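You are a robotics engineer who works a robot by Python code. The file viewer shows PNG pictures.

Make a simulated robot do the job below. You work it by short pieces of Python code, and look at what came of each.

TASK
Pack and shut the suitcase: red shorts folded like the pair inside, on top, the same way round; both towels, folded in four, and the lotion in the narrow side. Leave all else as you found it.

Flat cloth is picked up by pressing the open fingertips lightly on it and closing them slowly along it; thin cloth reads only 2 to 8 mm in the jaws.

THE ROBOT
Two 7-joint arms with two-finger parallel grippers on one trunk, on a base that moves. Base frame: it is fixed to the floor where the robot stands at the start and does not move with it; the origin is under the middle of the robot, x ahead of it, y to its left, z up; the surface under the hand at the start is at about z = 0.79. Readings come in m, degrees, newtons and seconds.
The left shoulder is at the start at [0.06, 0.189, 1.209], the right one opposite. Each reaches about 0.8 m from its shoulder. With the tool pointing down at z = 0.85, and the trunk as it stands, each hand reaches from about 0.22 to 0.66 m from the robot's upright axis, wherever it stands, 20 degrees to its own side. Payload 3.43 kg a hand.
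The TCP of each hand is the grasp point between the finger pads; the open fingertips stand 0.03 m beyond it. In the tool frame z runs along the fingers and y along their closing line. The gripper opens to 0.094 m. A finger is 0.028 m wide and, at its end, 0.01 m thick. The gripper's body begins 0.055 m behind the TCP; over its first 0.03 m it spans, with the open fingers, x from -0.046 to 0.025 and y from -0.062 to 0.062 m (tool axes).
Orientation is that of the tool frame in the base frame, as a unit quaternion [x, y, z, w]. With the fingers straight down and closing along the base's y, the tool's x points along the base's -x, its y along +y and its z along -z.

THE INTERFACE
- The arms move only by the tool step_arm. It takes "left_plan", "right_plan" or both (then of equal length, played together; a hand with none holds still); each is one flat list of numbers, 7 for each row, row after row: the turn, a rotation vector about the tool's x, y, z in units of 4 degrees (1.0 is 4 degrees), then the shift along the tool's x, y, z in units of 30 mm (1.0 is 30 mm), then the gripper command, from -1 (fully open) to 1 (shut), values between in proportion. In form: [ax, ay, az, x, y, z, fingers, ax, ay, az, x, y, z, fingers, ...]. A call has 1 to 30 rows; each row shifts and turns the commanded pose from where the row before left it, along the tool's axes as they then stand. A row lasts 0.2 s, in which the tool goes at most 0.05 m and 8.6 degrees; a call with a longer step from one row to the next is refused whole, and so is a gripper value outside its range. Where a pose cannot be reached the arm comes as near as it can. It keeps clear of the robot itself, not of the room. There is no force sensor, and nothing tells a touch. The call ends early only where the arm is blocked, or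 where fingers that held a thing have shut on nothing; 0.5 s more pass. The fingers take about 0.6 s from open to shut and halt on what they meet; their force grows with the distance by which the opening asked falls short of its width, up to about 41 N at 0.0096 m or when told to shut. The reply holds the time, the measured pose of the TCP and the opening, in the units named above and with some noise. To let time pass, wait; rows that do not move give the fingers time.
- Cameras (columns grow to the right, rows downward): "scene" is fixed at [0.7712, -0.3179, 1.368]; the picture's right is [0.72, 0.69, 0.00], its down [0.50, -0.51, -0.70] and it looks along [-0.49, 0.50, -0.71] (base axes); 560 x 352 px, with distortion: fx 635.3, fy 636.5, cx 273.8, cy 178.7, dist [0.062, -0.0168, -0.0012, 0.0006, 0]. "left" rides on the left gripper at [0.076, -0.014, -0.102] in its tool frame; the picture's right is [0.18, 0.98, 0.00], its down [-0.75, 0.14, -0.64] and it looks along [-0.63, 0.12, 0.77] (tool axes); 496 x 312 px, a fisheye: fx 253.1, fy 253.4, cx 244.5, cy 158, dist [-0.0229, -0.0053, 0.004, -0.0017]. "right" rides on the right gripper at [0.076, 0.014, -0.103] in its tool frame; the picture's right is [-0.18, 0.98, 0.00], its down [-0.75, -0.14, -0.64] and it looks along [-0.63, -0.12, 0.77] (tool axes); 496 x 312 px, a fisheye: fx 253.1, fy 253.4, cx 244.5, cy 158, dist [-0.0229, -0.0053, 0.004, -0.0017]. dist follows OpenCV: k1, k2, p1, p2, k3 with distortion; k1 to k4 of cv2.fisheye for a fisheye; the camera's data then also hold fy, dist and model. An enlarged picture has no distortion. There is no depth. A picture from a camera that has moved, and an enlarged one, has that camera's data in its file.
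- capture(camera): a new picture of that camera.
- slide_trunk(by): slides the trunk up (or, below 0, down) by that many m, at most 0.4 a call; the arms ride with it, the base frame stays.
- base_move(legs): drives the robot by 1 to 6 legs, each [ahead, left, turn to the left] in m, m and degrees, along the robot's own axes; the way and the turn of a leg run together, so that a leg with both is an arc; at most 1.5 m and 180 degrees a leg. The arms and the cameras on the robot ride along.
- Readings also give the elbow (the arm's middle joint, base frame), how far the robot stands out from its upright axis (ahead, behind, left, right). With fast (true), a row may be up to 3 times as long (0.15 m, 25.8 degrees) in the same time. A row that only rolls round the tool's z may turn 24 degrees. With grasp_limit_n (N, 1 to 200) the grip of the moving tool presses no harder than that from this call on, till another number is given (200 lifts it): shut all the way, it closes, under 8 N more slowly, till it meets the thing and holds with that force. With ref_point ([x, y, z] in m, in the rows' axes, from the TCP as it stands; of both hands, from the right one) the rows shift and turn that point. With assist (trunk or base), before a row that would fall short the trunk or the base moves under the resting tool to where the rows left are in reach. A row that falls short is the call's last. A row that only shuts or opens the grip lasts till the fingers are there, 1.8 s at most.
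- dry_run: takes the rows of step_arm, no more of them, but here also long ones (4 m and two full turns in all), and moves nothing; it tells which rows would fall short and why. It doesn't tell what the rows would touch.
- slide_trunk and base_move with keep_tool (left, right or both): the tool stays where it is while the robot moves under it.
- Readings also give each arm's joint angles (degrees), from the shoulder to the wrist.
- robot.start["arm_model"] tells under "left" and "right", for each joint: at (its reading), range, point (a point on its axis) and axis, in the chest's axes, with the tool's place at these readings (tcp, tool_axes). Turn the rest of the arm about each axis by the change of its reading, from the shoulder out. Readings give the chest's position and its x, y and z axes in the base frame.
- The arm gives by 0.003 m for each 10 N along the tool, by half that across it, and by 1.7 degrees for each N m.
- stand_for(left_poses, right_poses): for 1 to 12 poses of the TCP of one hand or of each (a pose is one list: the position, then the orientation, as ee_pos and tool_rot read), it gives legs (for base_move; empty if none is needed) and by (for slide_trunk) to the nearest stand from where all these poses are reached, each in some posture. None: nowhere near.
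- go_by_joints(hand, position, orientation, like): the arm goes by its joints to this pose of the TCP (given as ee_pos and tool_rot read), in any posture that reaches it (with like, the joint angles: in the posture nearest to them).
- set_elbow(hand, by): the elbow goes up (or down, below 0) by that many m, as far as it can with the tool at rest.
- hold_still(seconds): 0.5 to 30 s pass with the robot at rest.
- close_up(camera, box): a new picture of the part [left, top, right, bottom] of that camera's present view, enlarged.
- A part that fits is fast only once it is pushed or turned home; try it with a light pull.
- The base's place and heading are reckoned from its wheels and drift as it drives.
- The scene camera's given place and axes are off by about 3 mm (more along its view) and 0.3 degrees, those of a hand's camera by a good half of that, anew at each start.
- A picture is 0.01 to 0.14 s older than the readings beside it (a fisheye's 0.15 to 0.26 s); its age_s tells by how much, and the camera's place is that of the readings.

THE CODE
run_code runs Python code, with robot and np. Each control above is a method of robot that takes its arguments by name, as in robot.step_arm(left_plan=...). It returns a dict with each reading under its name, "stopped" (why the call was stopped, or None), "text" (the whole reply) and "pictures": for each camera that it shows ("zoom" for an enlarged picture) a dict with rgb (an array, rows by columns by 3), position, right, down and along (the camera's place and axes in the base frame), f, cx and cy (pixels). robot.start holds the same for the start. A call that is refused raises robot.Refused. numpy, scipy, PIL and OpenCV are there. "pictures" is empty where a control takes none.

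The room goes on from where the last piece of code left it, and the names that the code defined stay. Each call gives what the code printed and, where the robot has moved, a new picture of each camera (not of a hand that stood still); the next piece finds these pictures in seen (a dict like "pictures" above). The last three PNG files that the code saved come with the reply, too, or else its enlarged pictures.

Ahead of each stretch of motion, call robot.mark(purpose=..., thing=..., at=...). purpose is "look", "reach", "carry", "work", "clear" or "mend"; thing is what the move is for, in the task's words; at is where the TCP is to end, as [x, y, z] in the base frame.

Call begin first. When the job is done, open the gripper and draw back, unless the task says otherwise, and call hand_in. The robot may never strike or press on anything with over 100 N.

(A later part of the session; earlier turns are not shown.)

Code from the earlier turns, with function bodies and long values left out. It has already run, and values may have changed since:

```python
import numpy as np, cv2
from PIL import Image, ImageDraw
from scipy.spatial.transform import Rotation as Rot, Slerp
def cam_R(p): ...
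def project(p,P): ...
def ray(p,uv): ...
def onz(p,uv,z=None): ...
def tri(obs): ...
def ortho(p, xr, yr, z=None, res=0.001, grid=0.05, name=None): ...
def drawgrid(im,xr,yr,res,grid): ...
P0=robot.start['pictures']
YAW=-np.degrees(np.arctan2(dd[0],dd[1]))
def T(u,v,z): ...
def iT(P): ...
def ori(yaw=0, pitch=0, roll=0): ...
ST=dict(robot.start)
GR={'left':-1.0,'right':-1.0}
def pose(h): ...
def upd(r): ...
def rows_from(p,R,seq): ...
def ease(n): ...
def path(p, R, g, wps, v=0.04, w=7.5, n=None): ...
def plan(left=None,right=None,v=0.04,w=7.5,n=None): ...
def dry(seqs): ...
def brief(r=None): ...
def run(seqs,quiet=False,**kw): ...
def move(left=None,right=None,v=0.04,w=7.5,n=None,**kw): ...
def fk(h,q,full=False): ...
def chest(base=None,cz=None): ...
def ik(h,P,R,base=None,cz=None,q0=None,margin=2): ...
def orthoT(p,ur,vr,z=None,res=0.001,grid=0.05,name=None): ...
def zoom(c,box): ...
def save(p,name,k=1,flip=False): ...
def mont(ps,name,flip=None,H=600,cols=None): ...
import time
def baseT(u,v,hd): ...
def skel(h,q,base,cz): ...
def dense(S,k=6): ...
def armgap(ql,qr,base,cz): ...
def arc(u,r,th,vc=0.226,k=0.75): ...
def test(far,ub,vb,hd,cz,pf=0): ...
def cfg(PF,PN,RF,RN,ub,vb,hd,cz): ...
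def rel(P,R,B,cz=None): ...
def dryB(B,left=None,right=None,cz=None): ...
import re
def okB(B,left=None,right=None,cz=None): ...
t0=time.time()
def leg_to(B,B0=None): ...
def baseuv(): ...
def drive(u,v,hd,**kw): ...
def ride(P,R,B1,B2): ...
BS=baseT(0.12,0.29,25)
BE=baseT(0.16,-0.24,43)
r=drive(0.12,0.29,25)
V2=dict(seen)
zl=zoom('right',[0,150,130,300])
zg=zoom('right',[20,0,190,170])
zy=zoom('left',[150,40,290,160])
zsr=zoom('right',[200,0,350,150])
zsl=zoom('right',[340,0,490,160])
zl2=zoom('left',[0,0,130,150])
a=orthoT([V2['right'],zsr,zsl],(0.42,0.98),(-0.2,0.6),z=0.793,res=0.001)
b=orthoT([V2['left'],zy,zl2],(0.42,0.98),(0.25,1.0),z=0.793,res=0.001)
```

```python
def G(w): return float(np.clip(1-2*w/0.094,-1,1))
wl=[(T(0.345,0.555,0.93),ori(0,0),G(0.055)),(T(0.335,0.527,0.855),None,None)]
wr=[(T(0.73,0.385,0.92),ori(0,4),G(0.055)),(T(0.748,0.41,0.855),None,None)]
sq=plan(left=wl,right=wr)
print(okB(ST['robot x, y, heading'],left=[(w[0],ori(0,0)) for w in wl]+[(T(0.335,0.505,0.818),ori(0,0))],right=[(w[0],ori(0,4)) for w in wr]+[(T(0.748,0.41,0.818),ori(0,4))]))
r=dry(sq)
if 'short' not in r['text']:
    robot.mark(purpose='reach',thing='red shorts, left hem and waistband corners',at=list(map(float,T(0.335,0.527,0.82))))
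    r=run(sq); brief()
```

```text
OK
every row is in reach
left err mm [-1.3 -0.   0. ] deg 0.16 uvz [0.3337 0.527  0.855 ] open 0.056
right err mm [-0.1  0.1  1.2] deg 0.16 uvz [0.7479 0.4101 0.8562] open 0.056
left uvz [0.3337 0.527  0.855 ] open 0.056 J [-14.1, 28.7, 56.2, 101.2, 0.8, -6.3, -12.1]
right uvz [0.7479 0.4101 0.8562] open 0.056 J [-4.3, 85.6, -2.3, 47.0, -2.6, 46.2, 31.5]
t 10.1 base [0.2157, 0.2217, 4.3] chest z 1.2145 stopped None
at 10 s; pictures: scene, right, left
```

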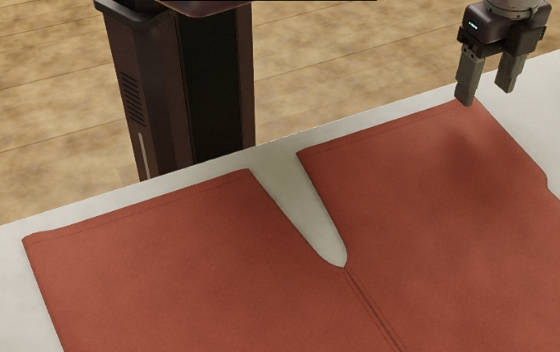

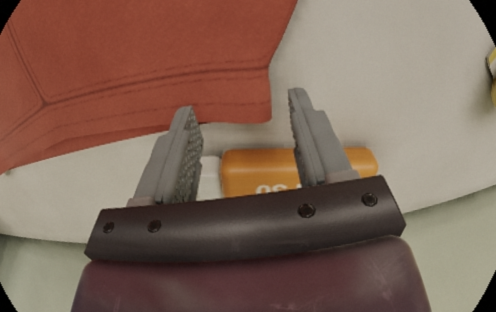

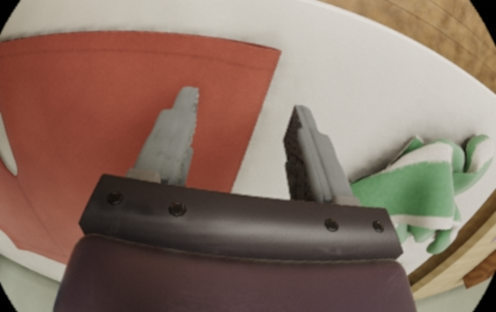

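```python
def tips(h,P=None,R=None,w=None):
    p,Q=pose(h); P=p if P is None else P; R=Q if R is None else R; w=ST[h+'_opening'] if w is None else w
    return [P+R.apply(np.array([[-0.014,s*w/2,0.03],[0.014,s*w/2,0.03],[0.014,s*(w/2+0.01),0.03],[-0.014,s*(w/2+0.01),0.03]])) for s in(-1,1)]
def overlay(p,polys,k=1,col=(0,255,0)):
    im=cv2.resize(np.ascontiguousarray(p['rgb']),None,fx=k,fy=k,interpolation=cv2.INTER_CUBIC)
    for i,Q in enumerate(polys):
        c=col[i] if isinstance(col,list) else col
        uv=((project(p,np.array(Q))+0.5)*k-0.5)
        if uv.ndim==1: cv2.circle(im,tuple(np.round(uv).astype(int).tolist()),4,c,1,cv2.LINE_AA)
        else: cv2.polylines(im,[np.round(uv).astype(np.int32)],True,c,1,cv2.LINE_AA)
    return im
V3=dict(seen)
za=zoom('left',[150,20,330,200]); zb=zoom('right',[150,20,330,200]); zc=zoom('scene',[430,40,550,130])
cs=[(0,255,0)]*2+[(0,255,255)]*2
ia=overlay(za,tips('left')+tips('left',T(0.335,0.527,0.822)),1.5,cs); ib=overlay(zb,tips('right')+tips('right',T(0.748,0.41,0.822)),1.5,cs)
ic=overlay(zc,tips('left'),1.5)
mont([ia,ib,ic],'m1.png',[1,1,0],H=600)
print('hem corner',iT(tri([(V3['left'],(281,49.5)),(P0['left'],(1105/3,230/3))])[0]))
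print('waist corner',iT(tri([(V3['right'],(272,120)),(V2['right'],(430,119))])[0]),iT(onz(V3['right'],[(272,120),(268,68)],0.80)))
```

```text
hem corner [0.29823078 0.54475689 0.79310023]
waist corner [0.77629569 0.4265926  0.80333697] [[0.77647135 0.42674865 0.8       ]
 [0.7339512  0.42950732 0.8       ]]
at 10 s; pictures: none, as the robot has not moved
```

View /workdir/runs/start0/m1.png

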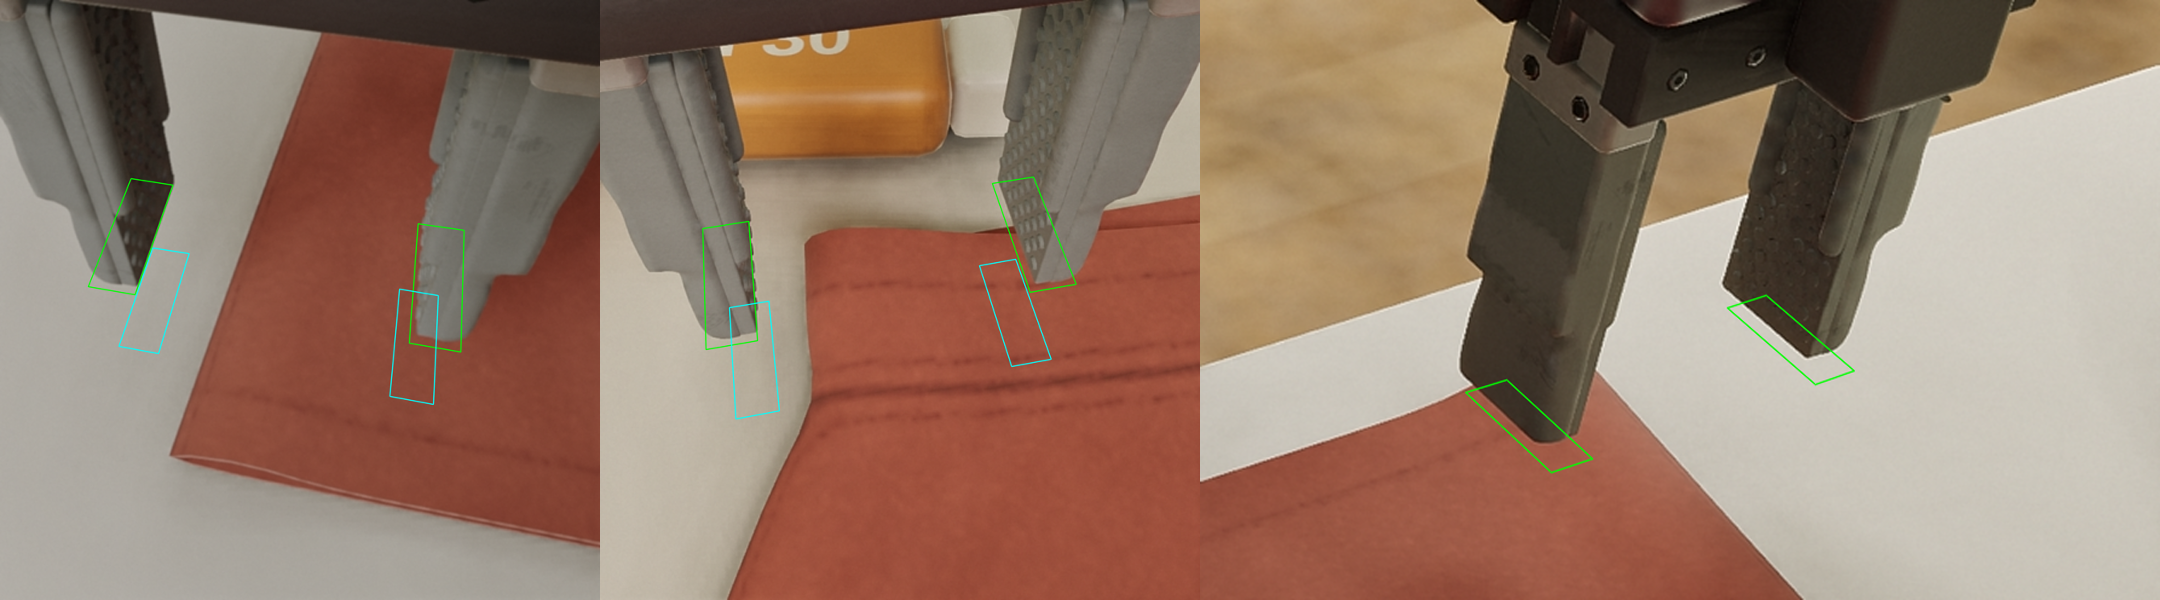

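```python
r=move(left=[(T(0.333,0.524,0.818),ori(0,0),None)],right=[(T(0.750,0.410,0.819),ori(0,4),None)],v=0.012); brief()
za=zoom('left',[150,20,330,200]); zb=zoom('right',[150,20,330,200]); zc=zoom('scene',[430,60,550,150])
mont([za,zb,overlay(zc,tips('left'),1.5)],'m1.png',[1,1,0],H=480)
```

```text
left err mm [ 0.1 -0.5  1.6] deg 0.26 uvz [0.3331 0.5235 0.8196] open 0.056
right err mm [0.1 0.1 5.3] deg 0.34 uvz [0.7501 0.4101 0.8243] open 0.0561
left uvz [0.3331 0.5235 0.8196] open 0.056 J [-14.7, 36.2, 57.6, 94.9, -0.6, -9.0, -10.1]
right uvz [0.7501 0.4101 0.8243] open 0.0561 J [-4.2, 94.9, -4.7, 37.3, -2.9, 49.3, 31.6]
t 11.6 base [0.2157, 0.2217, 4.3] chest z 1.2147 stopped None
at 12 s; pictures: scene, right, left, m1.png
```

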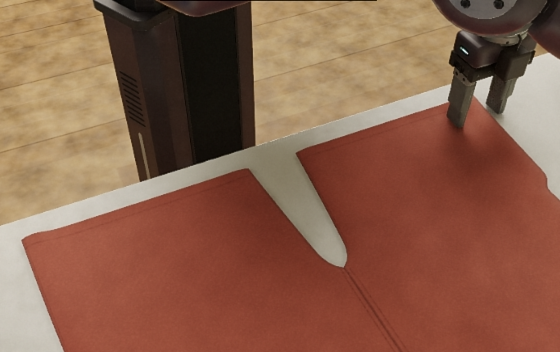

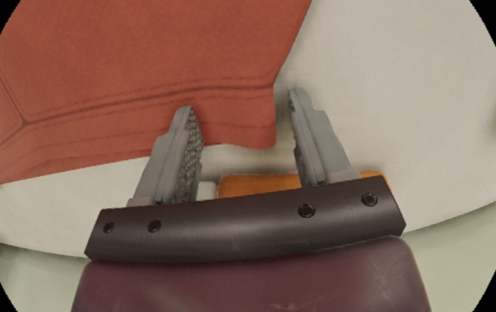

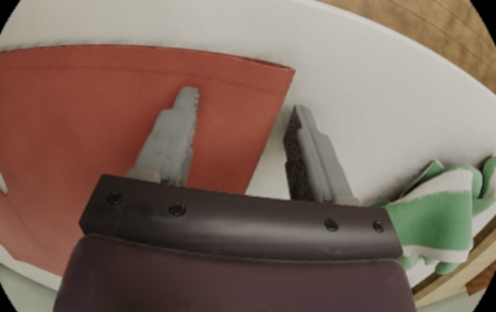

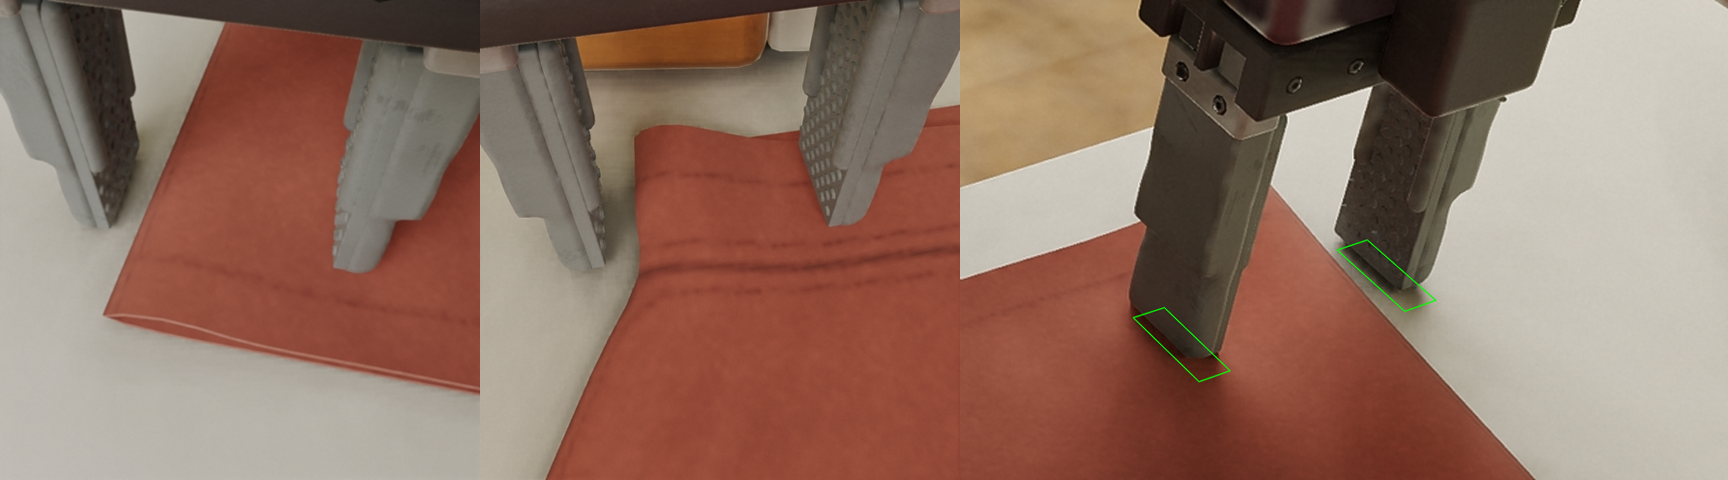

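```python
def pinch(spec,n=8,**kw):
    # spec: hand -> world shift during the closing
    sq={}
    for h,d in spec.items():
        p,R=pose(h); g0=GR[h]
        sq[h]=[(p+np.array([d[0]*(i+1)/n,d[1]*(i+1)/n,d[2]]),R,g0+(1-g0)*(i+1)/n) for i in range(n)]; sq[h].append(sq[h][-1])
    return run(sq,**kw)
robot.mark(purpose='reach',thing='red shorts, pinch the left side seam',at=list(map(float,T(0.333,0.505,0.819))))
r=pinch({'left':T(0,-0.019,-0.0015),'right':T(0,-0.019,-0.0005)})
za=zoom('left',[150,20,330,200]); zb=zoom('right',[150,20,330,200]); zc=zoom('scene',[420,60,540,150])
mont([za,zb,zc],'m1.png',[1,1,0],H=480)
```

```text
left err mm [0.9 0.8 2.3] deg 0.25 uvz [0.334  0.5054 0.8204] open 0.0107
right err mm [0.8 2.  0.8] deg 1.02 uvz [0.7509 0.3931 0.8246] open 0.0079
at 14 s; pictures: scene, right, left, m1.png
```

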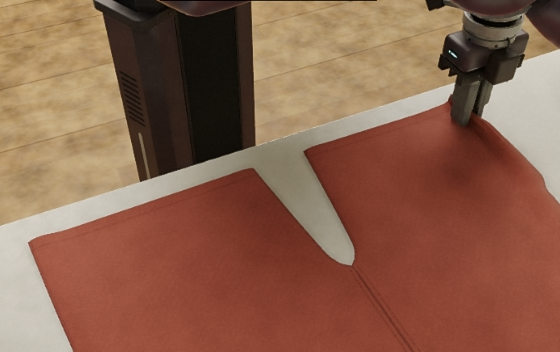

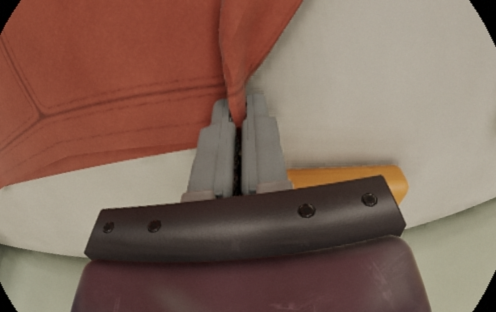

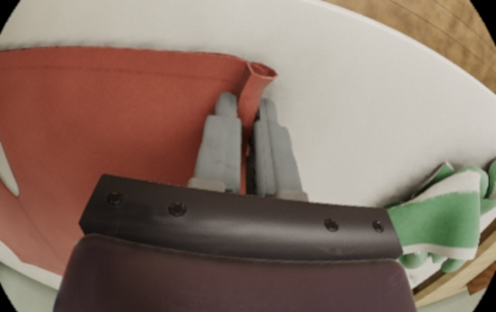

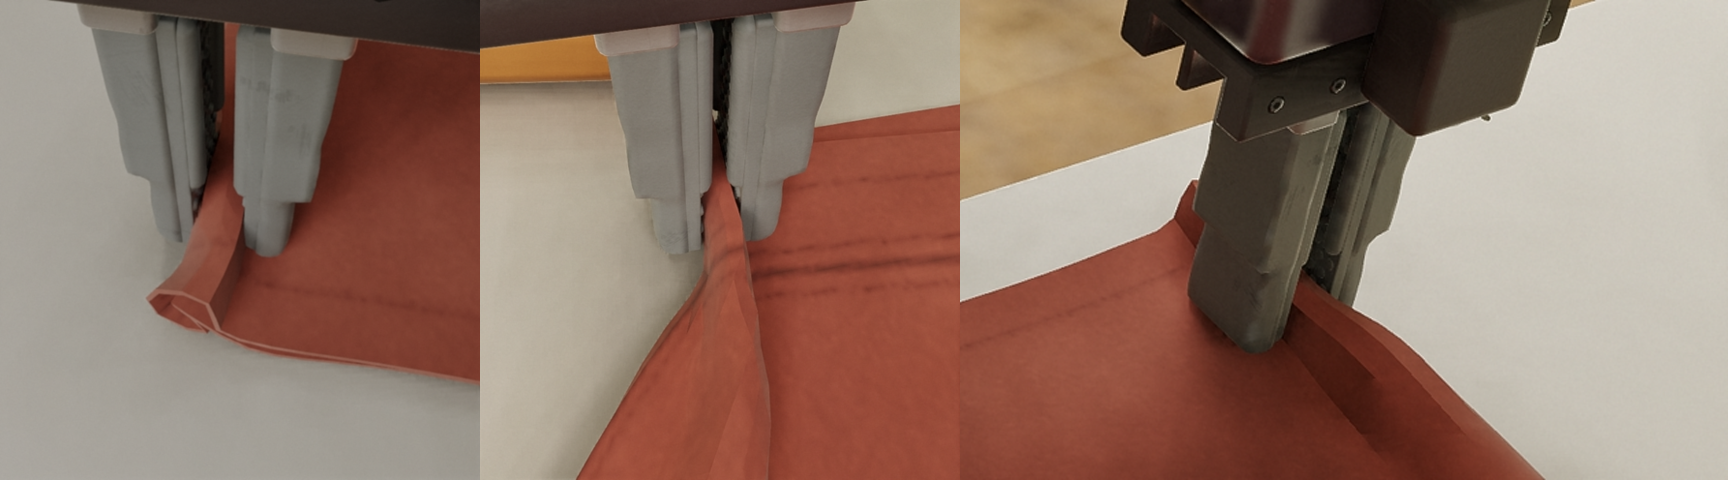

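```python
print('before',iT(onz(V3['scene'],[(345,267),(22,239.5),(248.5,168.5),(296.5,153)],0.795)).round(4))
print('after',iT(onz(seen['scene'],[(352,265.5),(28.5,243),(254.5,168),(304,152)],0.795)).round(4))
B0=ST['robot x, y, heading']
def base_for(P1,P2,rot,B0):
    M=Rot.from_euler('z',rot,degrees=True); c=np.array([B0[0],B0[1],0]); q=M.apply(c-P1*[1,1,0])+P2*[1,1,0]; return [q[0],q[1],B0[2]+rot]
N1,F1=T(0.340,0.45,0.955),T(0.752,0.362,0.895)
for rot in (18,21,24):
    BE=base_for(N1,T(0.34,0.01,0.955),rot,B0); F2=ride(F1,ori(),B0,BE)[0]
    print(rot,iT(np.array([BE[0],BE[1],0])).round(3),BE[2]-YAW,iT(F2).round(3))
    print(okB(B0,left=[(N1,ori(-rot/2))],right=[(F1,ori(-rot/2,6))]),okB(BE,left=[ride(N1,ori(-rot/2),B0,BE),(T(0.335,-0.02,0.90),ori(4,0,8)),(T(0.333,-0.052,0.835),ori(0,0,15))],right=[ride(F1,ori(-rot/2,6),B0,BE),(T(0.75,0.08,0.87),ori(4,5,8)),(T(0.75,0.062,0.835),ori(0,5,15))]))
```

```text
before [[ 0.483   0.2293  0.795 ]
 [ 0.2911 -0.0866  0.795 ]
 [ 0.295   0.1943  0.795 ]
 [ 0.2953  0.263   0.795 ]]
after [[ 0.4845  0.2373  0.795 ]
 [ 0.2995 -0.0809  0.795 ]
 [ 0.2974  0.2017  0.795 ]
 [ 0.2978  0.2728  0.795 ]]
18 [ 0.185 -0.215  0.   ] 43.14698898038735 [0.759 0.054 0.895]
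OK l:2, 3 the arm would meet the robot's bod 0.047
21 [ 0.197 -0.223  0.   ] 46.14698898038735 [0.756 0.075 0.895]
OK l:2, 3 the arm would meet the robot's bod 0.046
24 [ 0.209 -0.23   0.   ] 49.14698898038735 [0.752 0.097 0.895]
OK l:2, 3 the arm would meet the robot's bod 0.045
at 14 s; pictures: scene
```

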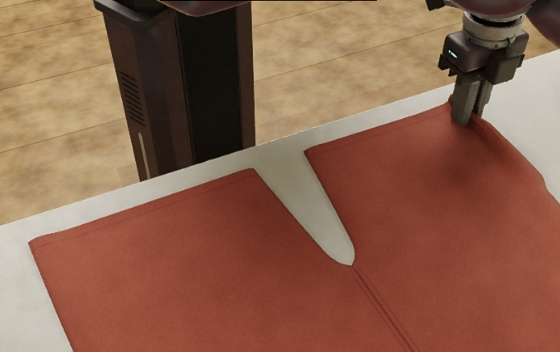

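```python
N1,F1=T(0.350,0.458,0.945),T(0.762,0.366,0.89)
print(okB(B0,left=[(N1,ori(-10))],right=[(F1,ori(-10,9))]))
for E in ((0.17,-0.225,46),(0.16,-0.225,46),(0.165,-0.24,47),(0.155,-0.22,47)):
    BE=baseT(*E); N2=ride(N1,ori(-10),B0,BE); F2=ride(F1,ori(-10,9),B0,BE)
    print(E,iT(N2[0]).round(3),iT(F2[0]).round(3))
    for ro in (5,12):
        print('  ',ro,okB(BE,left=[N2,(T(0.333,-0.025,0.89),ori(4,0,ro/2)),(T(0.333,-0.05,0.835),ori(0,0,ro))],right=[F2,(T(0.745,0.078,0.865),ori(4,8,ro/2)),(T(0.75,0.064,0.835),ori(0,8,ro))]))
```

```text
OK
(0.17, -0.225, 46) [0.32  0.019 0.945] [0.738 0.079 0.89 ]
   5 OK
   12 OK
(0.16, -0.225, 46) [0.31  0.019 0.945] [0.728 0.079 0.89 ]
   5 OK
   12 OK
(0.165, -0.24, 47) [0.311 0.006 0.945] [0.728 0.074 0.89 ]
   5 OK
   12 OK
(0.155, -0.22, 47) [0.301 0.026 0.945] [0.718 0.094 0.89 ]
   5 OK
   12 OK
at 14 s; pictures: scene
```

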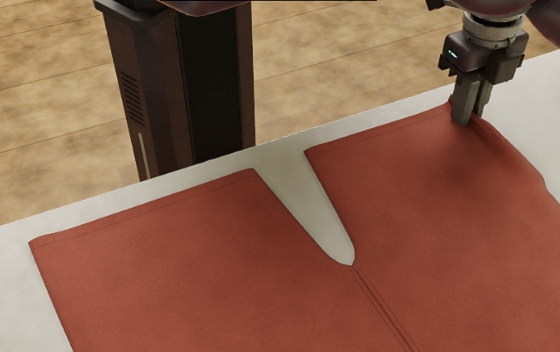

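```python
k=496/560
for uv in [(230,215),(555,218),(340,214),(353,187),(410,188),(398,215)]:
    d=iT(ray(zl,(uv[0]*k,uv[1]*k))[0]); o=iT(zl['position'])
    ts=np.linspace(0.1,1.2,1101); Q=o+d*ts[:,None]; rr=np.hypot(Q[:,0]-0.695,Q[:,2]-0.912)
    idx=np.where(np.diff(np.sign(rr-0.37)))[0]; print(uv,Q[idx].round(3).tolist())
BE=base_for(N1,T(0.32,0.02,0.945),25,B0); print(iT(np.array([BE[0],BE[1],0])),BE[2]-YAW)
N2=ride(N1,ori(-12),B0,BE); F2=ride(F1,ori(-12,9),B0,BE); print(iT(F2[0]))
print(okB(B0,left=[(N1,ori(-12))],right=[(F1,ori(-12,9))]))
for ro in (5,12):
    print('  ',ro,okB(BE,left=[N2,(T(0.333,-0.025,0.89),ori(4,0,ro/2)),(T(0.333,-0.05,0.835),ori(0,0,ro))],right=[F2,(T(0.745,0.078,0.865),ori(4,8,ro/2)),(T(0.75,0.064,0.835),ori(0,8,ro))]))
```

```text
(230, 215) [[0.504, -0.167, 1.229], [0.98, -0.853, 1.148]]
(555, 218) [[0.512, -0.025, 1.234], [0.947, -0.097, 1.183]]
(340, 214) [[0.506, -0.114, 1.23], [0.971, -0.555, 1.158]]
(353, 187) [[0.494, -0.102, 1.224], [1.013, -0.592, 1.101]]
(410, 188) [[0.497, -0.079, 1.225], [1.006, -0.436, 1.112]]
(398, 215) [[0.508, -0.088, 1.231], [0.964, -0.414, 1.165]]
[ 0.18760695 -0.23374161  0.        ] 50.14698898038735
[0.73227969 0.11073841 0.89      ]
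OK
   5 OK
   12 OK
at 14 s; pictures: scene
```

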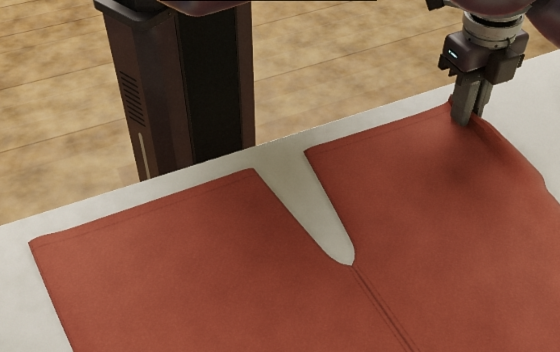

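```python
def mp(p,x,y,H,flip=True,x0=0,y0=0):
    h,w=p['rgb'].shape[:2]; k=h/H; u=(x-x0+0.5)*k-0.5; v=(y-y0+0.5)*k-0.5
    return (w-1-u,h-1-v) if flip else (u,v)
for uv in [(230,215),(555,218),(340,214),(353,187),(410,188),(398,215)]:
    d=iT(ray(zl,mp(zl,*uv,560))[0]); o=iT(zl['position'])
    ts=np.linspace(0.1,1.2,1101); Q=o+d*ts[:,None]; rr=np.hypot(Q[:,0]-0.695,Q[:,2]-0.912)
    idx=np.where(np.diff(np.sign(rr-0.37)))[0]; print(uv,Q[idx].round(3).tolist())
```

```text
(230, 215) []
(555, 218) []
(340, 214) []
(353, 187) []
(410, 188) []
(398, 215) []
at 14 s; pictures: none, as the robot has not moved
```

```python
print({k:v for k,v in zl.items() if k!='rgb'},zl['rgb'].shape)
for uv in [(230,215),(555,218),(340,214),(353,187),(345,500),(72,527)]:
    d=iT(ray(zl,mp(zl,*uv,560))[0]); o=iT(zl['position']); print(uv,o.round(3),d.round(3),'at u=0.70',(o+d*(0.70-o[0])/d[0]).round(3),'at u=0.8',(o+d*(0.8-o[0])/d[0]).round(3))
```

```text
{'position': array([ 0.3644, -0.1447,  1.2478]), 'right': array([0.5258, 0.8505, 0.012 ]), 'down': array([ 0.6019, -0.382 ,  0.7013]), 'along': array([ 0.6011, -0.3615, -0.7128]), 'f': 226.0, 'cx': 484.5, 'cy': 11.1, 'age_s': 0.207} (496, 496, 3)
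(230, 215) [ 0.392 -0.006  1.248] [ 0.777 -0.621  0.102] at u=0.70 [ 0.7   -0.252  1.288] at u=0.8 [ 0.8   -0.332  1.301]
(555, 218) [ 0.392 -0.006  1.248] [ 0.443 -0.894  0.061] at u=0.70 [ 0.7   -0.627  1.29 ] at u=0.8 [ 0.8   -0.829  1.304]
(340, 214) [ 0.392 -0.006  1.248] [ 0.651 -0.754  0.089] at u=0.70 [ 0.7   -0.362  1.29 ] at u=0.8 [ 0.8   -0.478  1.304]
(353, 187) [ 0.392 -0.006  1.248] [ 0.651 -0.75   0.119] at u=0.70 [ 0.7   -0.36   1.304] at u=0.8 [ 0.8   -0.475  1.322]
(345, 500) [ 0.392 -0.006  1.248] [ 0.345 -0.865 -0.363] at u=0.70 [ 0.7   -0.778  0.924] at u=0.8 [ 0.8   -1.028  0.819]
(72, 527) [ 0.392 -0.006  1.248] [ 0.679 -0.355 -0.643] at u=0.70 [ 0.7   -0.167  0.956] at u=0.8 [ 0.8   -0.219  0.861]
at 14 s; pictures: none, as the robot has not moved
```

```python
robot.mark(purpose='work',thing='red shorts, fold the left leg over the right',at=list(map(float,T(0.333,-0.05,0.835))))
r=move(left=[(T(0.338,0.492,0.875),ori(-4),None),(N1,ori(-12),None)],right=[(T(0.755,0.386,0.855),ori(-4,6),None),(F1,ori(-12,9),None)],v=0.025)
brief()
```

```text
left err mm [-0.3 -1.7 -3.5] deg 0.34 uvz [0.3497 0.4563 0.9415] open 0.0035
right err mm [ 0.3 -2.  -6.2] deg 0.92 uvz [0.7623 0.364  0.8838] open 0.0046
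left uvz [0.3497 0.4563 0.9415] open 0.0035 J [-30.5, 14.8, 46.6, 113.3, -0.6, 5.4, -6.6]
right uvz [0.7623 0.364  0.8838] open 0.0046 J [-0.8, 74.7, 2.9, 57.9, -8.9, 38.4, 44.4]
t 15.9 base [0.2157, 0.2217, 4.3] chest z 1.2143 stopped None
at 16 s; pictures: scene, right, left
```

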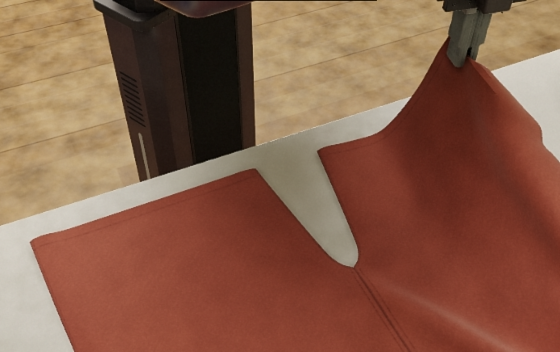

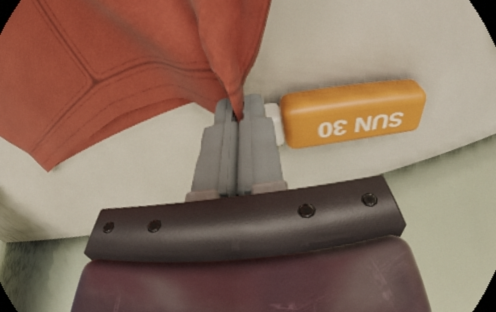

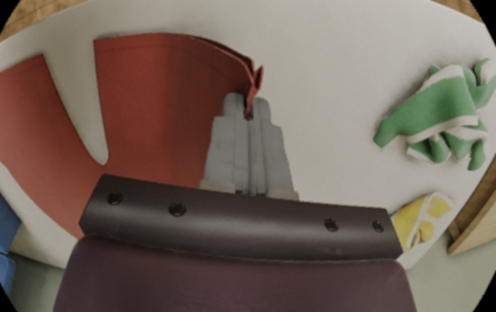

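```python
CMD={}
def meas(h): return np.array(ST[h+'_ee_pos'],float),Rot.from_quat(ST[h+'_tool_rot'])
def sync(*hs):
    for h in (hs or('left','right')): CMD[h]=meas(h)
def pose(h): return CMD[h]
sync()
def run(seqs,quiet=False,**kw):
    n=len(next(iter(seqs.values()))); k=int(np.ceil(n/30)); m=int(np.ceil(n/k))
    for i in range(0,n,m):
        r=upd(robot.step_arm(**{h+'_plan':rows_from(*pose(h),s[i:i+m]) for h,s in seqs.items()},**kw))
        for h,s in seqs.items():
            GR[h]=s[i:i+m][-1][2]; CMD[h]=s[i:i+m][-1][:2]
        if r['stopped']: print('STOPPED',r['stopped']); print(r['text']); sync(*seqs.keys()); break
    if not quiet:
        for h,s in seqs.items():
            p,R=meas(h); print(h,'err mm',((iT(p)-iT(s[-1][0]))*1000).round(1),'deg',round(np.degrees((R.inv()*s[-1][1]).magnitude()),2),'uvz',iT(p).round(4),'open',ST[h+'_opening'])
    return r
def brief(r=None):
    for h in('left','right'):
        p,R=meas(h); print(h,'uvz',iT(p).round(4),'open',ST[h+'_opening'],'J',ST[h+'_joint angles'])
    print('t',ST['t'],'base',baseuv(),'chest z',ST['chest position'][2],'stopped',ST.get('stopped'))
def tips(h,P=None,R=None,w=None):
    p,Q=meas(h); P=p if P is None else P; R=Q if R is None else R; w=ST[h+'_opening'] if w is None else w
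    return [P+R.apply(np.array([[-0.014,s*w/2,0.03],[0.014,s*w/2,0.03],[0.014,s*(w/2+0.01),0.03],[-0.014,s*(w/2+0.01),0.03]])) for s in(-1,1)]
def drive(u,v,hd,**kw):
    L=leg_to(baseT(u,v,hd)); t0=ST['t']; r=upd(robot.base_move(legs=[L],**kw)); sync(); print('leg',np.round(L,3),'now',baseuv(),'dt',round(ST['t']-t0,1),'stopped',r['stopped']); return r
r=drive(0.186,-0.230,50.1); brief()
```

```text
leg [-0.266 -0.449 24.953] now [0.2028, -0.2346, np.float64(50.85)] dt 4.0 stopped None
left uvz [0.3346 0.0234 0.9412] open 0.0035 J [-30.5, 14.9, 46.7, 113.2, -0.9, 5.3, -6.6]
right uvz [0.7466 0.1171 0.8846] open 0.0046 J [-0.7, 74.6, 3.0, 57.9, -9.0, 38.4, 44.7]
t 19.9 base [0.2028, -0.2346, np.float64(50.85)] chest z 1.2144 stopped None
at 20 s; pictures: scene, right, left
```

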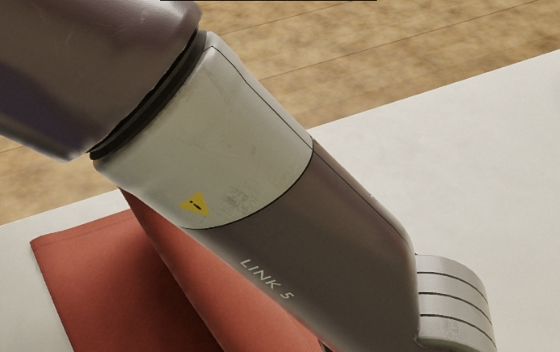

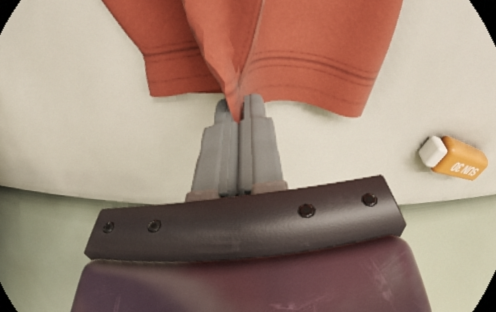

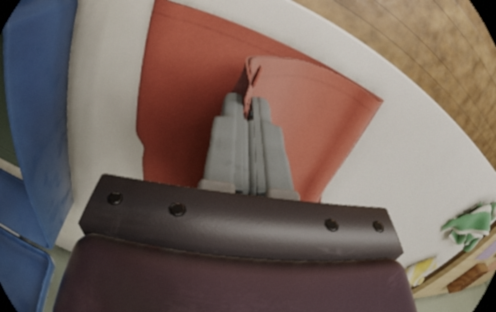

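```python
V4=dict(seen)
za=zoom('left',[110,0,270,160]); zb=zoom('right',[100,0,260,160]); zc=zoom('left',[250,20,410,180]); zd=zoom('right',[240,0,400,160])
a=orthoT([V4['left'],zc,za],(0.22,0.65),(-0.25,0.4),z=0.795,res=0.0007)
b=orthoT([V4['right'],zd,zb],(0.55,0.98),(-0.1,0.55),z=0.797,res=0.0007)
Image.fromarray(np.hstack([a,b])).save('o1.png')
print(iT(onz(V4['scene'],(29.5,242),0.795)))
```

```text
[ 0.29847432 -0.07962734  0.795     ]
at 20 s; pictures: o1.png
```

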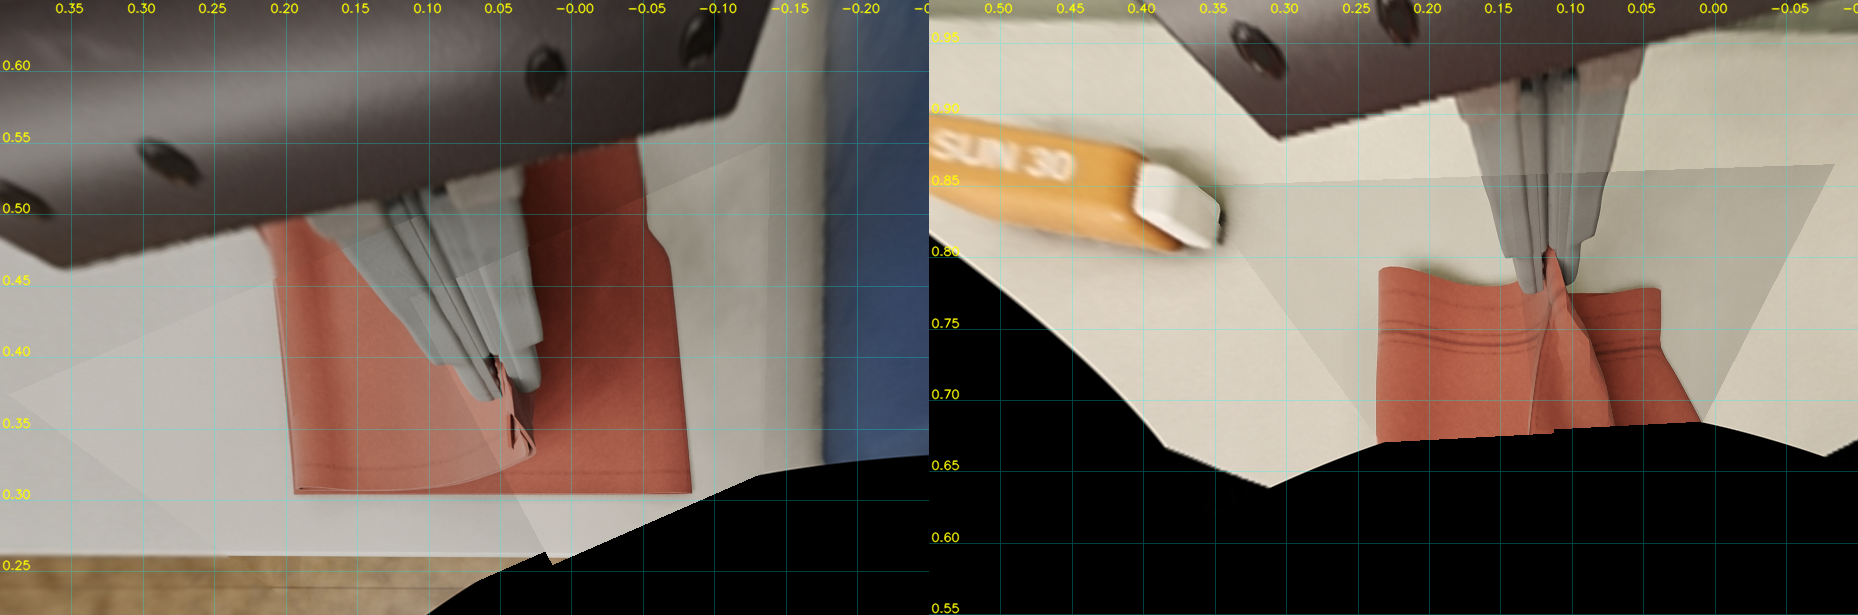

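```python
wl=[(T(0.338,-0.02,0.885),ori(5,0,6),None),(T(0.341,-0.047,0.835),ori(0,0,12),None)]
wr=[(T(0.747,0.09,0.862),ori(5,8,6),None),(T(0.748,0.073,0.837),ori(0,8,12),None)]
sq=plan(left=wl,right=wr,v=0.025); r=dry(sq)
if 'short' not in r['text']:
    r=run(sq); brief()
    za=zoom('left',[150,20,330,200]); zb=zoom('right',[150,20,330,200]); mont([za,zb],'m1.png',[1,1],H=600)
```

```text
left hand would fall short: row 7 (row 7: the arm would meet the robot's body; short by 0.008 m and 1.0 degrees; the last pose is in reach with the trunk moved by 0.05 m; with assist the robot looks for a place from which the rows are in reach)
at 20 s; pictures: scene
```

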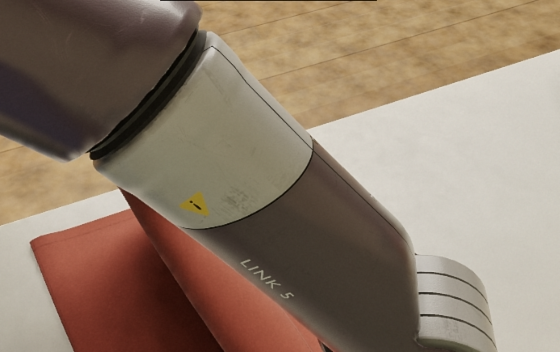

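```python
def tipP(u,v,z,R): return T(u,v,z)-R.apply([0,0,0.03])
def okS(seqs):
    n=len(next(iter(seqs.values()))); k=int(np.ceil(n/30)); idx=list(range(n-1,-1,-k))[::-1]
    t=robot.dry_run(**{h+'_plan':rows_from(*pose(h),[s[i] for i in idx]) for h,s in seqs.items()})['text']
    if 'short' not in t: return 'OK'
    return f'n={len(idx)} '+(' | '.join(f'{a[0]}:{b} {c[:34]} {d}' for a,b,c,d in re.findall(r'(\w+) hand would fall short: row ([\d, ]+) \(row \d+: ([^;]*); short by ([\d.]+)',t)) or t)
for pn,ro in ((0,5),(0,0),(-8,10),(-12,12),(-8,5)):
    R=ori(0,pn,ro)
    wl=[(T(0.338,-0.02,0.885),ori(5,pn/2,ro/2),None),(tipP(0.341,-0.041,0.805,R),R,None),(tipP(0.341,-0.058,0.81,R),R,None),(tipP(0.345,-0.06,0.86,R),R,None)]
    wr2=wr+[(T(0.748,0.055,0.842),None,None),(T(0.745,0.05,0.89),None,None)]
    print(pn,ro,okS(plan(left=wl,right=wr2,v=0.025)))
```

```text
0 5 OK
0 0 OK
-8 10 OK
-12 12 n=10 l:10 the arm would meet the robot's bod 0.005
-8 5 n=10 l:10 the arm would meet the robot's bod 0.005
at 20 s; pictures: scene
```

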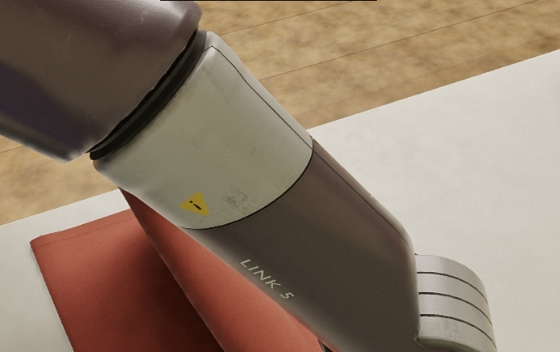

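```python
RN=ori(0,0,5)
wl=[(T(0.338,-0.02,0.885),ori(5,0,2.5),None),(tipP(0.341,-0.041,0.805,RN),RN,None)]
r=move(left=wl,right=wr,v=0.025); brief()
za=zoom('left',[150,20,330,200]); zb=zoom('right',[150,20,330,200]); mont([za,zb],'m1.png',[1,1],H=600)
```

```text
left err mm [-0.2  0.6  1.2] deg 0.58 uvz [ 0.3408 -0.043   0.8361] open 0.0037
right err mm [-0.4  0.9  0.3] deg 0.33 uvz [0.7476 0.0739 0.8373] open 0.0046
left uvz [ 0.3408 -0.043   0.8361] open 0.0037 J [-50.1, 10.7, 90.2, 72.1, -38.4, 8.9, 37.5]
right uvz [0.7476 0.0739 0.8373] open 0.0046 J [5.5, 71.5, 7.9, 72.2, 10.2, 14.5, 36.4]
t 22.3 base [0.2028, -0.2346, np.float64(50.85)] chest z 1.2126 stopped None
at 22 s; pictures: scene, right, left, m1.png
```

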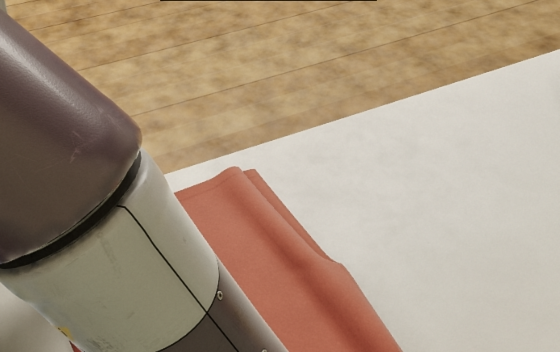

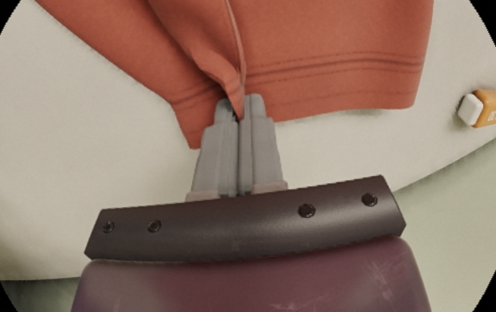

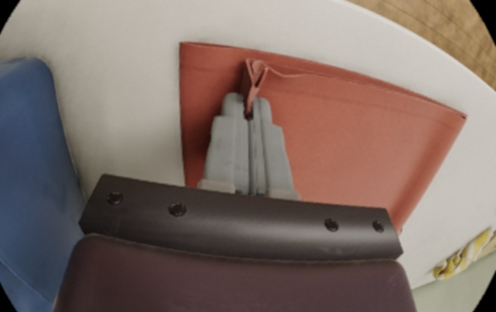

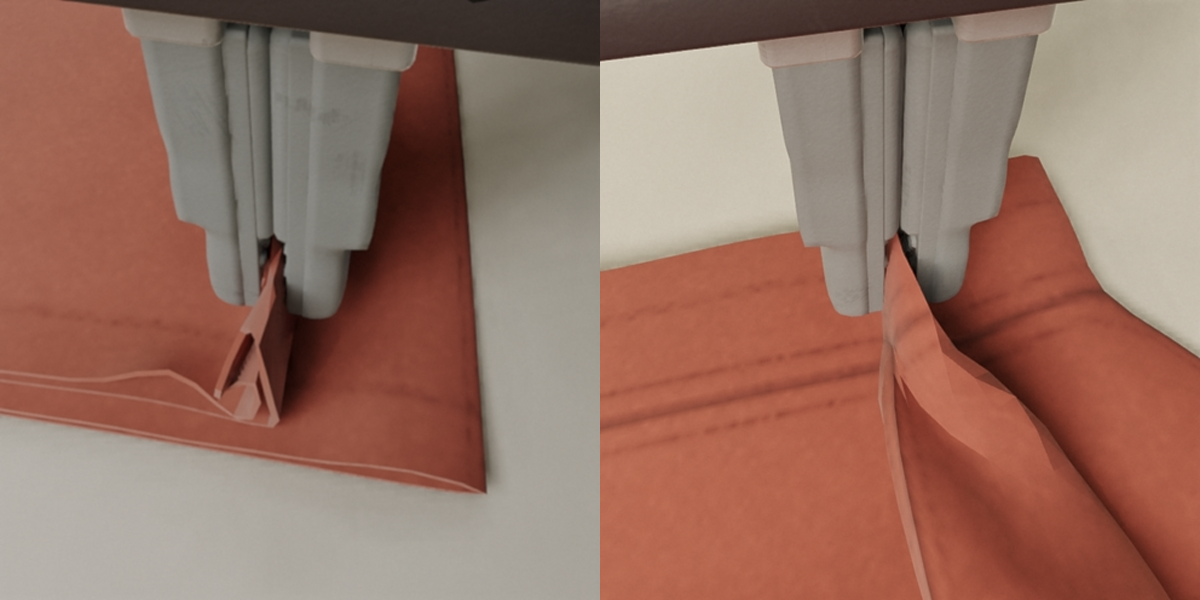

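```python
RF=ori(0,8,22)
for dv in (0.035,0.028,0.02):
    wl=[(tipP(0.343,-0.041-dv*0.5,0.807,RN),RN,G(0.036)),(tipP(0.346,-0.041-dv,0.818,ori(0,0,3)),ori(0,0,3),G(0.04)),(T(0.36,-0.041-dv*0.8,0.89),ori(0,0,0),G(0.045)),(T(0.40,0.0,0.96),ori(0,0,0),G(0.06))]
    wr=[(tipP(0.752,0.06,0.809,ori(0,8,17)),ori(0,8,17),G(0.036)),(tipP(0.752,0.035,0.82,RF),RF,G(0.04)),(T(0.74,0.005,0.89),ori(0,8,15),G(0.045)),(T(0.68,-0.02,0.96),ori(0,4,0),G(0.06))]
    sq=plan(left=wl,right=wr,v=0.02); s=okS(sq); print(dv,s)
    if s=='OK': break
if s=='OK':
    robot.mark(purpose='clear',thing='red shorts',at=list(map(float,wl[-1][0])))
    r=run(sq); brief()
```

```text
0.035 n=11 l:6, 7, 8, 9, 10, 11 the arm would meet the robot's bod 0.018
0.028 OK
left err mm [ 0.   0.7 -0.1] deg 0.13 uvz [4.000e-01 7.000e-04 9.599e-01] open 0.0587
right err mm [0.1 0.6 0.5] deg 0.09 uvz [ 0.6801 -0.0194  0.9605] open 0.0586
left uvz [4.000e-01 7.000e-04 9.599e-01] open 0.0587 J [-38.5, 47.6, -10.8, 135.2, -0.1, 7.8, -12.4]
right uvz [ 0.6801 -0.0194  0.9605] open 0.0586 J [5.1, 44.1, 7.8, 104.4, -8.3, 20.9, 53.6]
t 25.1 base [0.2028, -0.2346, np.float64(50.85)] chest z 1.2153 stopped None
at 25 s; pictures: scene, right, left
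```

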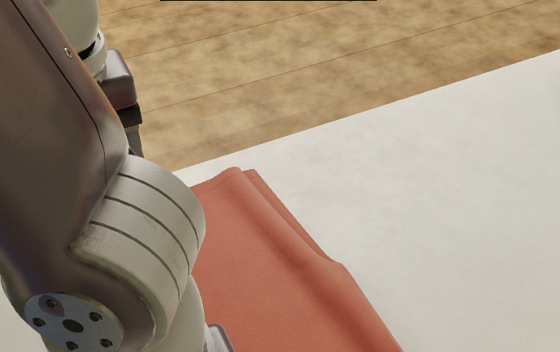

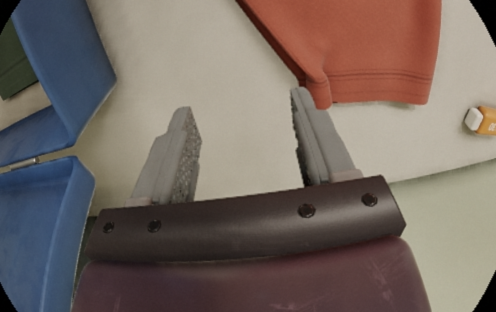

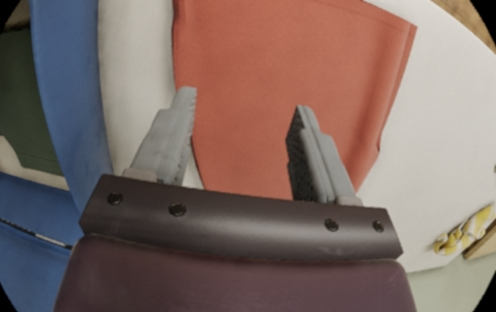

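```python
V5=dict(seen)
za=zoom('left',[130,0,290,160]); zb=zoom('right',[230,0,370,140]); zc=zoom('left',[290,0,450,180]); zd=zoom('right',[320,0,460,140])
a=orthoT([V5['left'],zc,za],(0.25,0.7),(-0.2,0.32),z=0.797,res=0.0007)
b=orthoT([V5['right'],zd,zb],(0.5,0.95),(-0.15,0.35),z=0.80,res=0.0007)
Image.fromarray(np.hstack([a,b])).save('o1.png'); mont([za,zb,zc],'m1.png',[1,1,1],H=560)
```

```text
at 25 s; pictures: o1.png, m1.png
```

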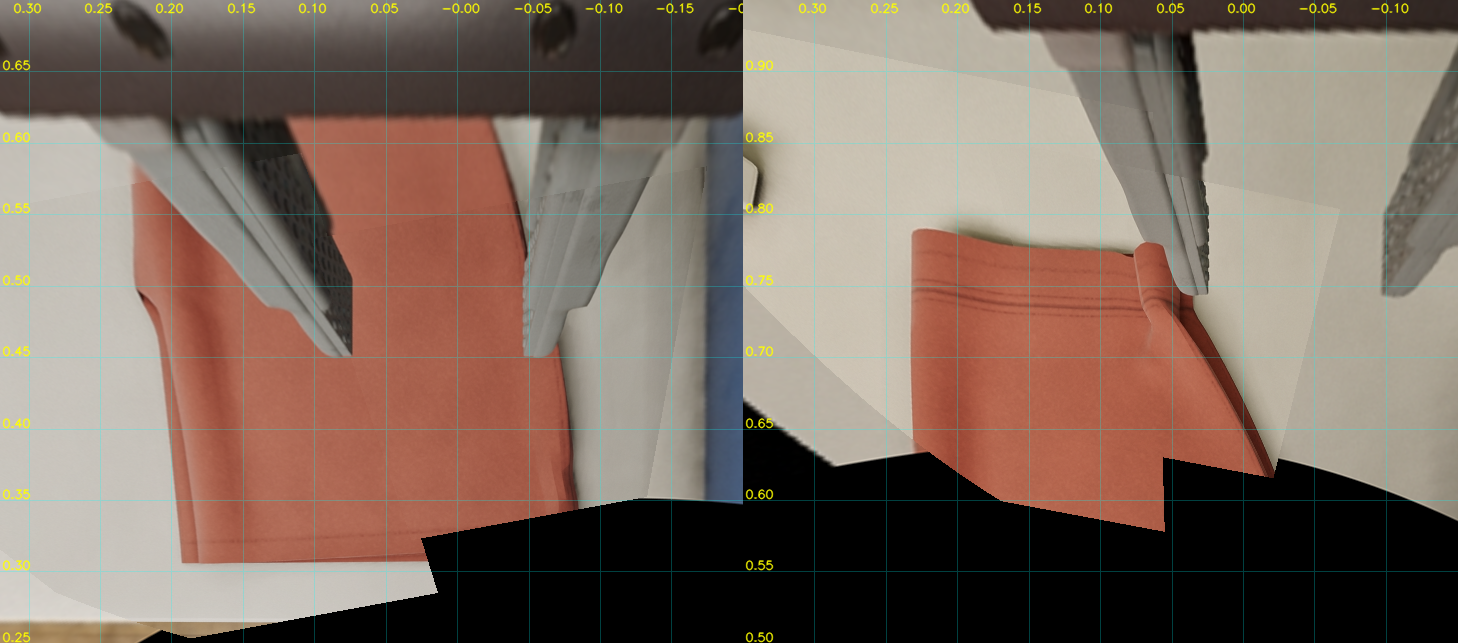

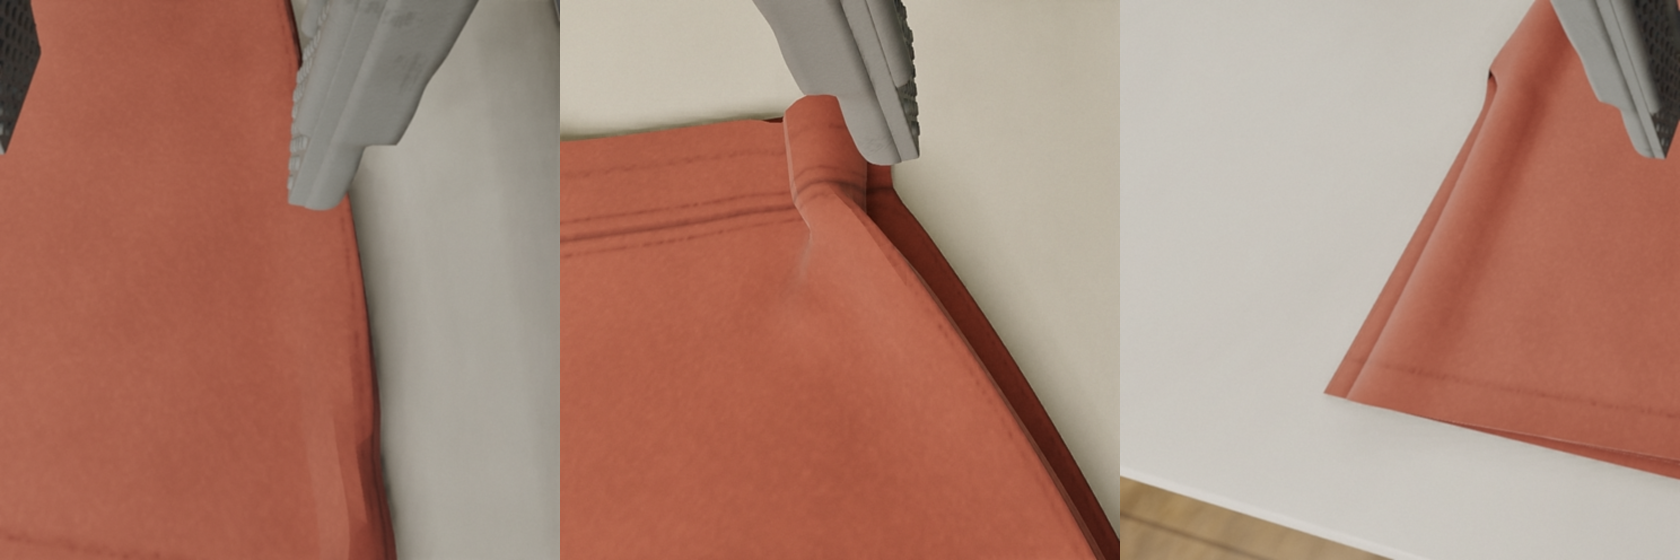

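```python
save(zg,'zg.png',2.4,flip=True)
```

```text
at 25 s; pictures: zg.png
```

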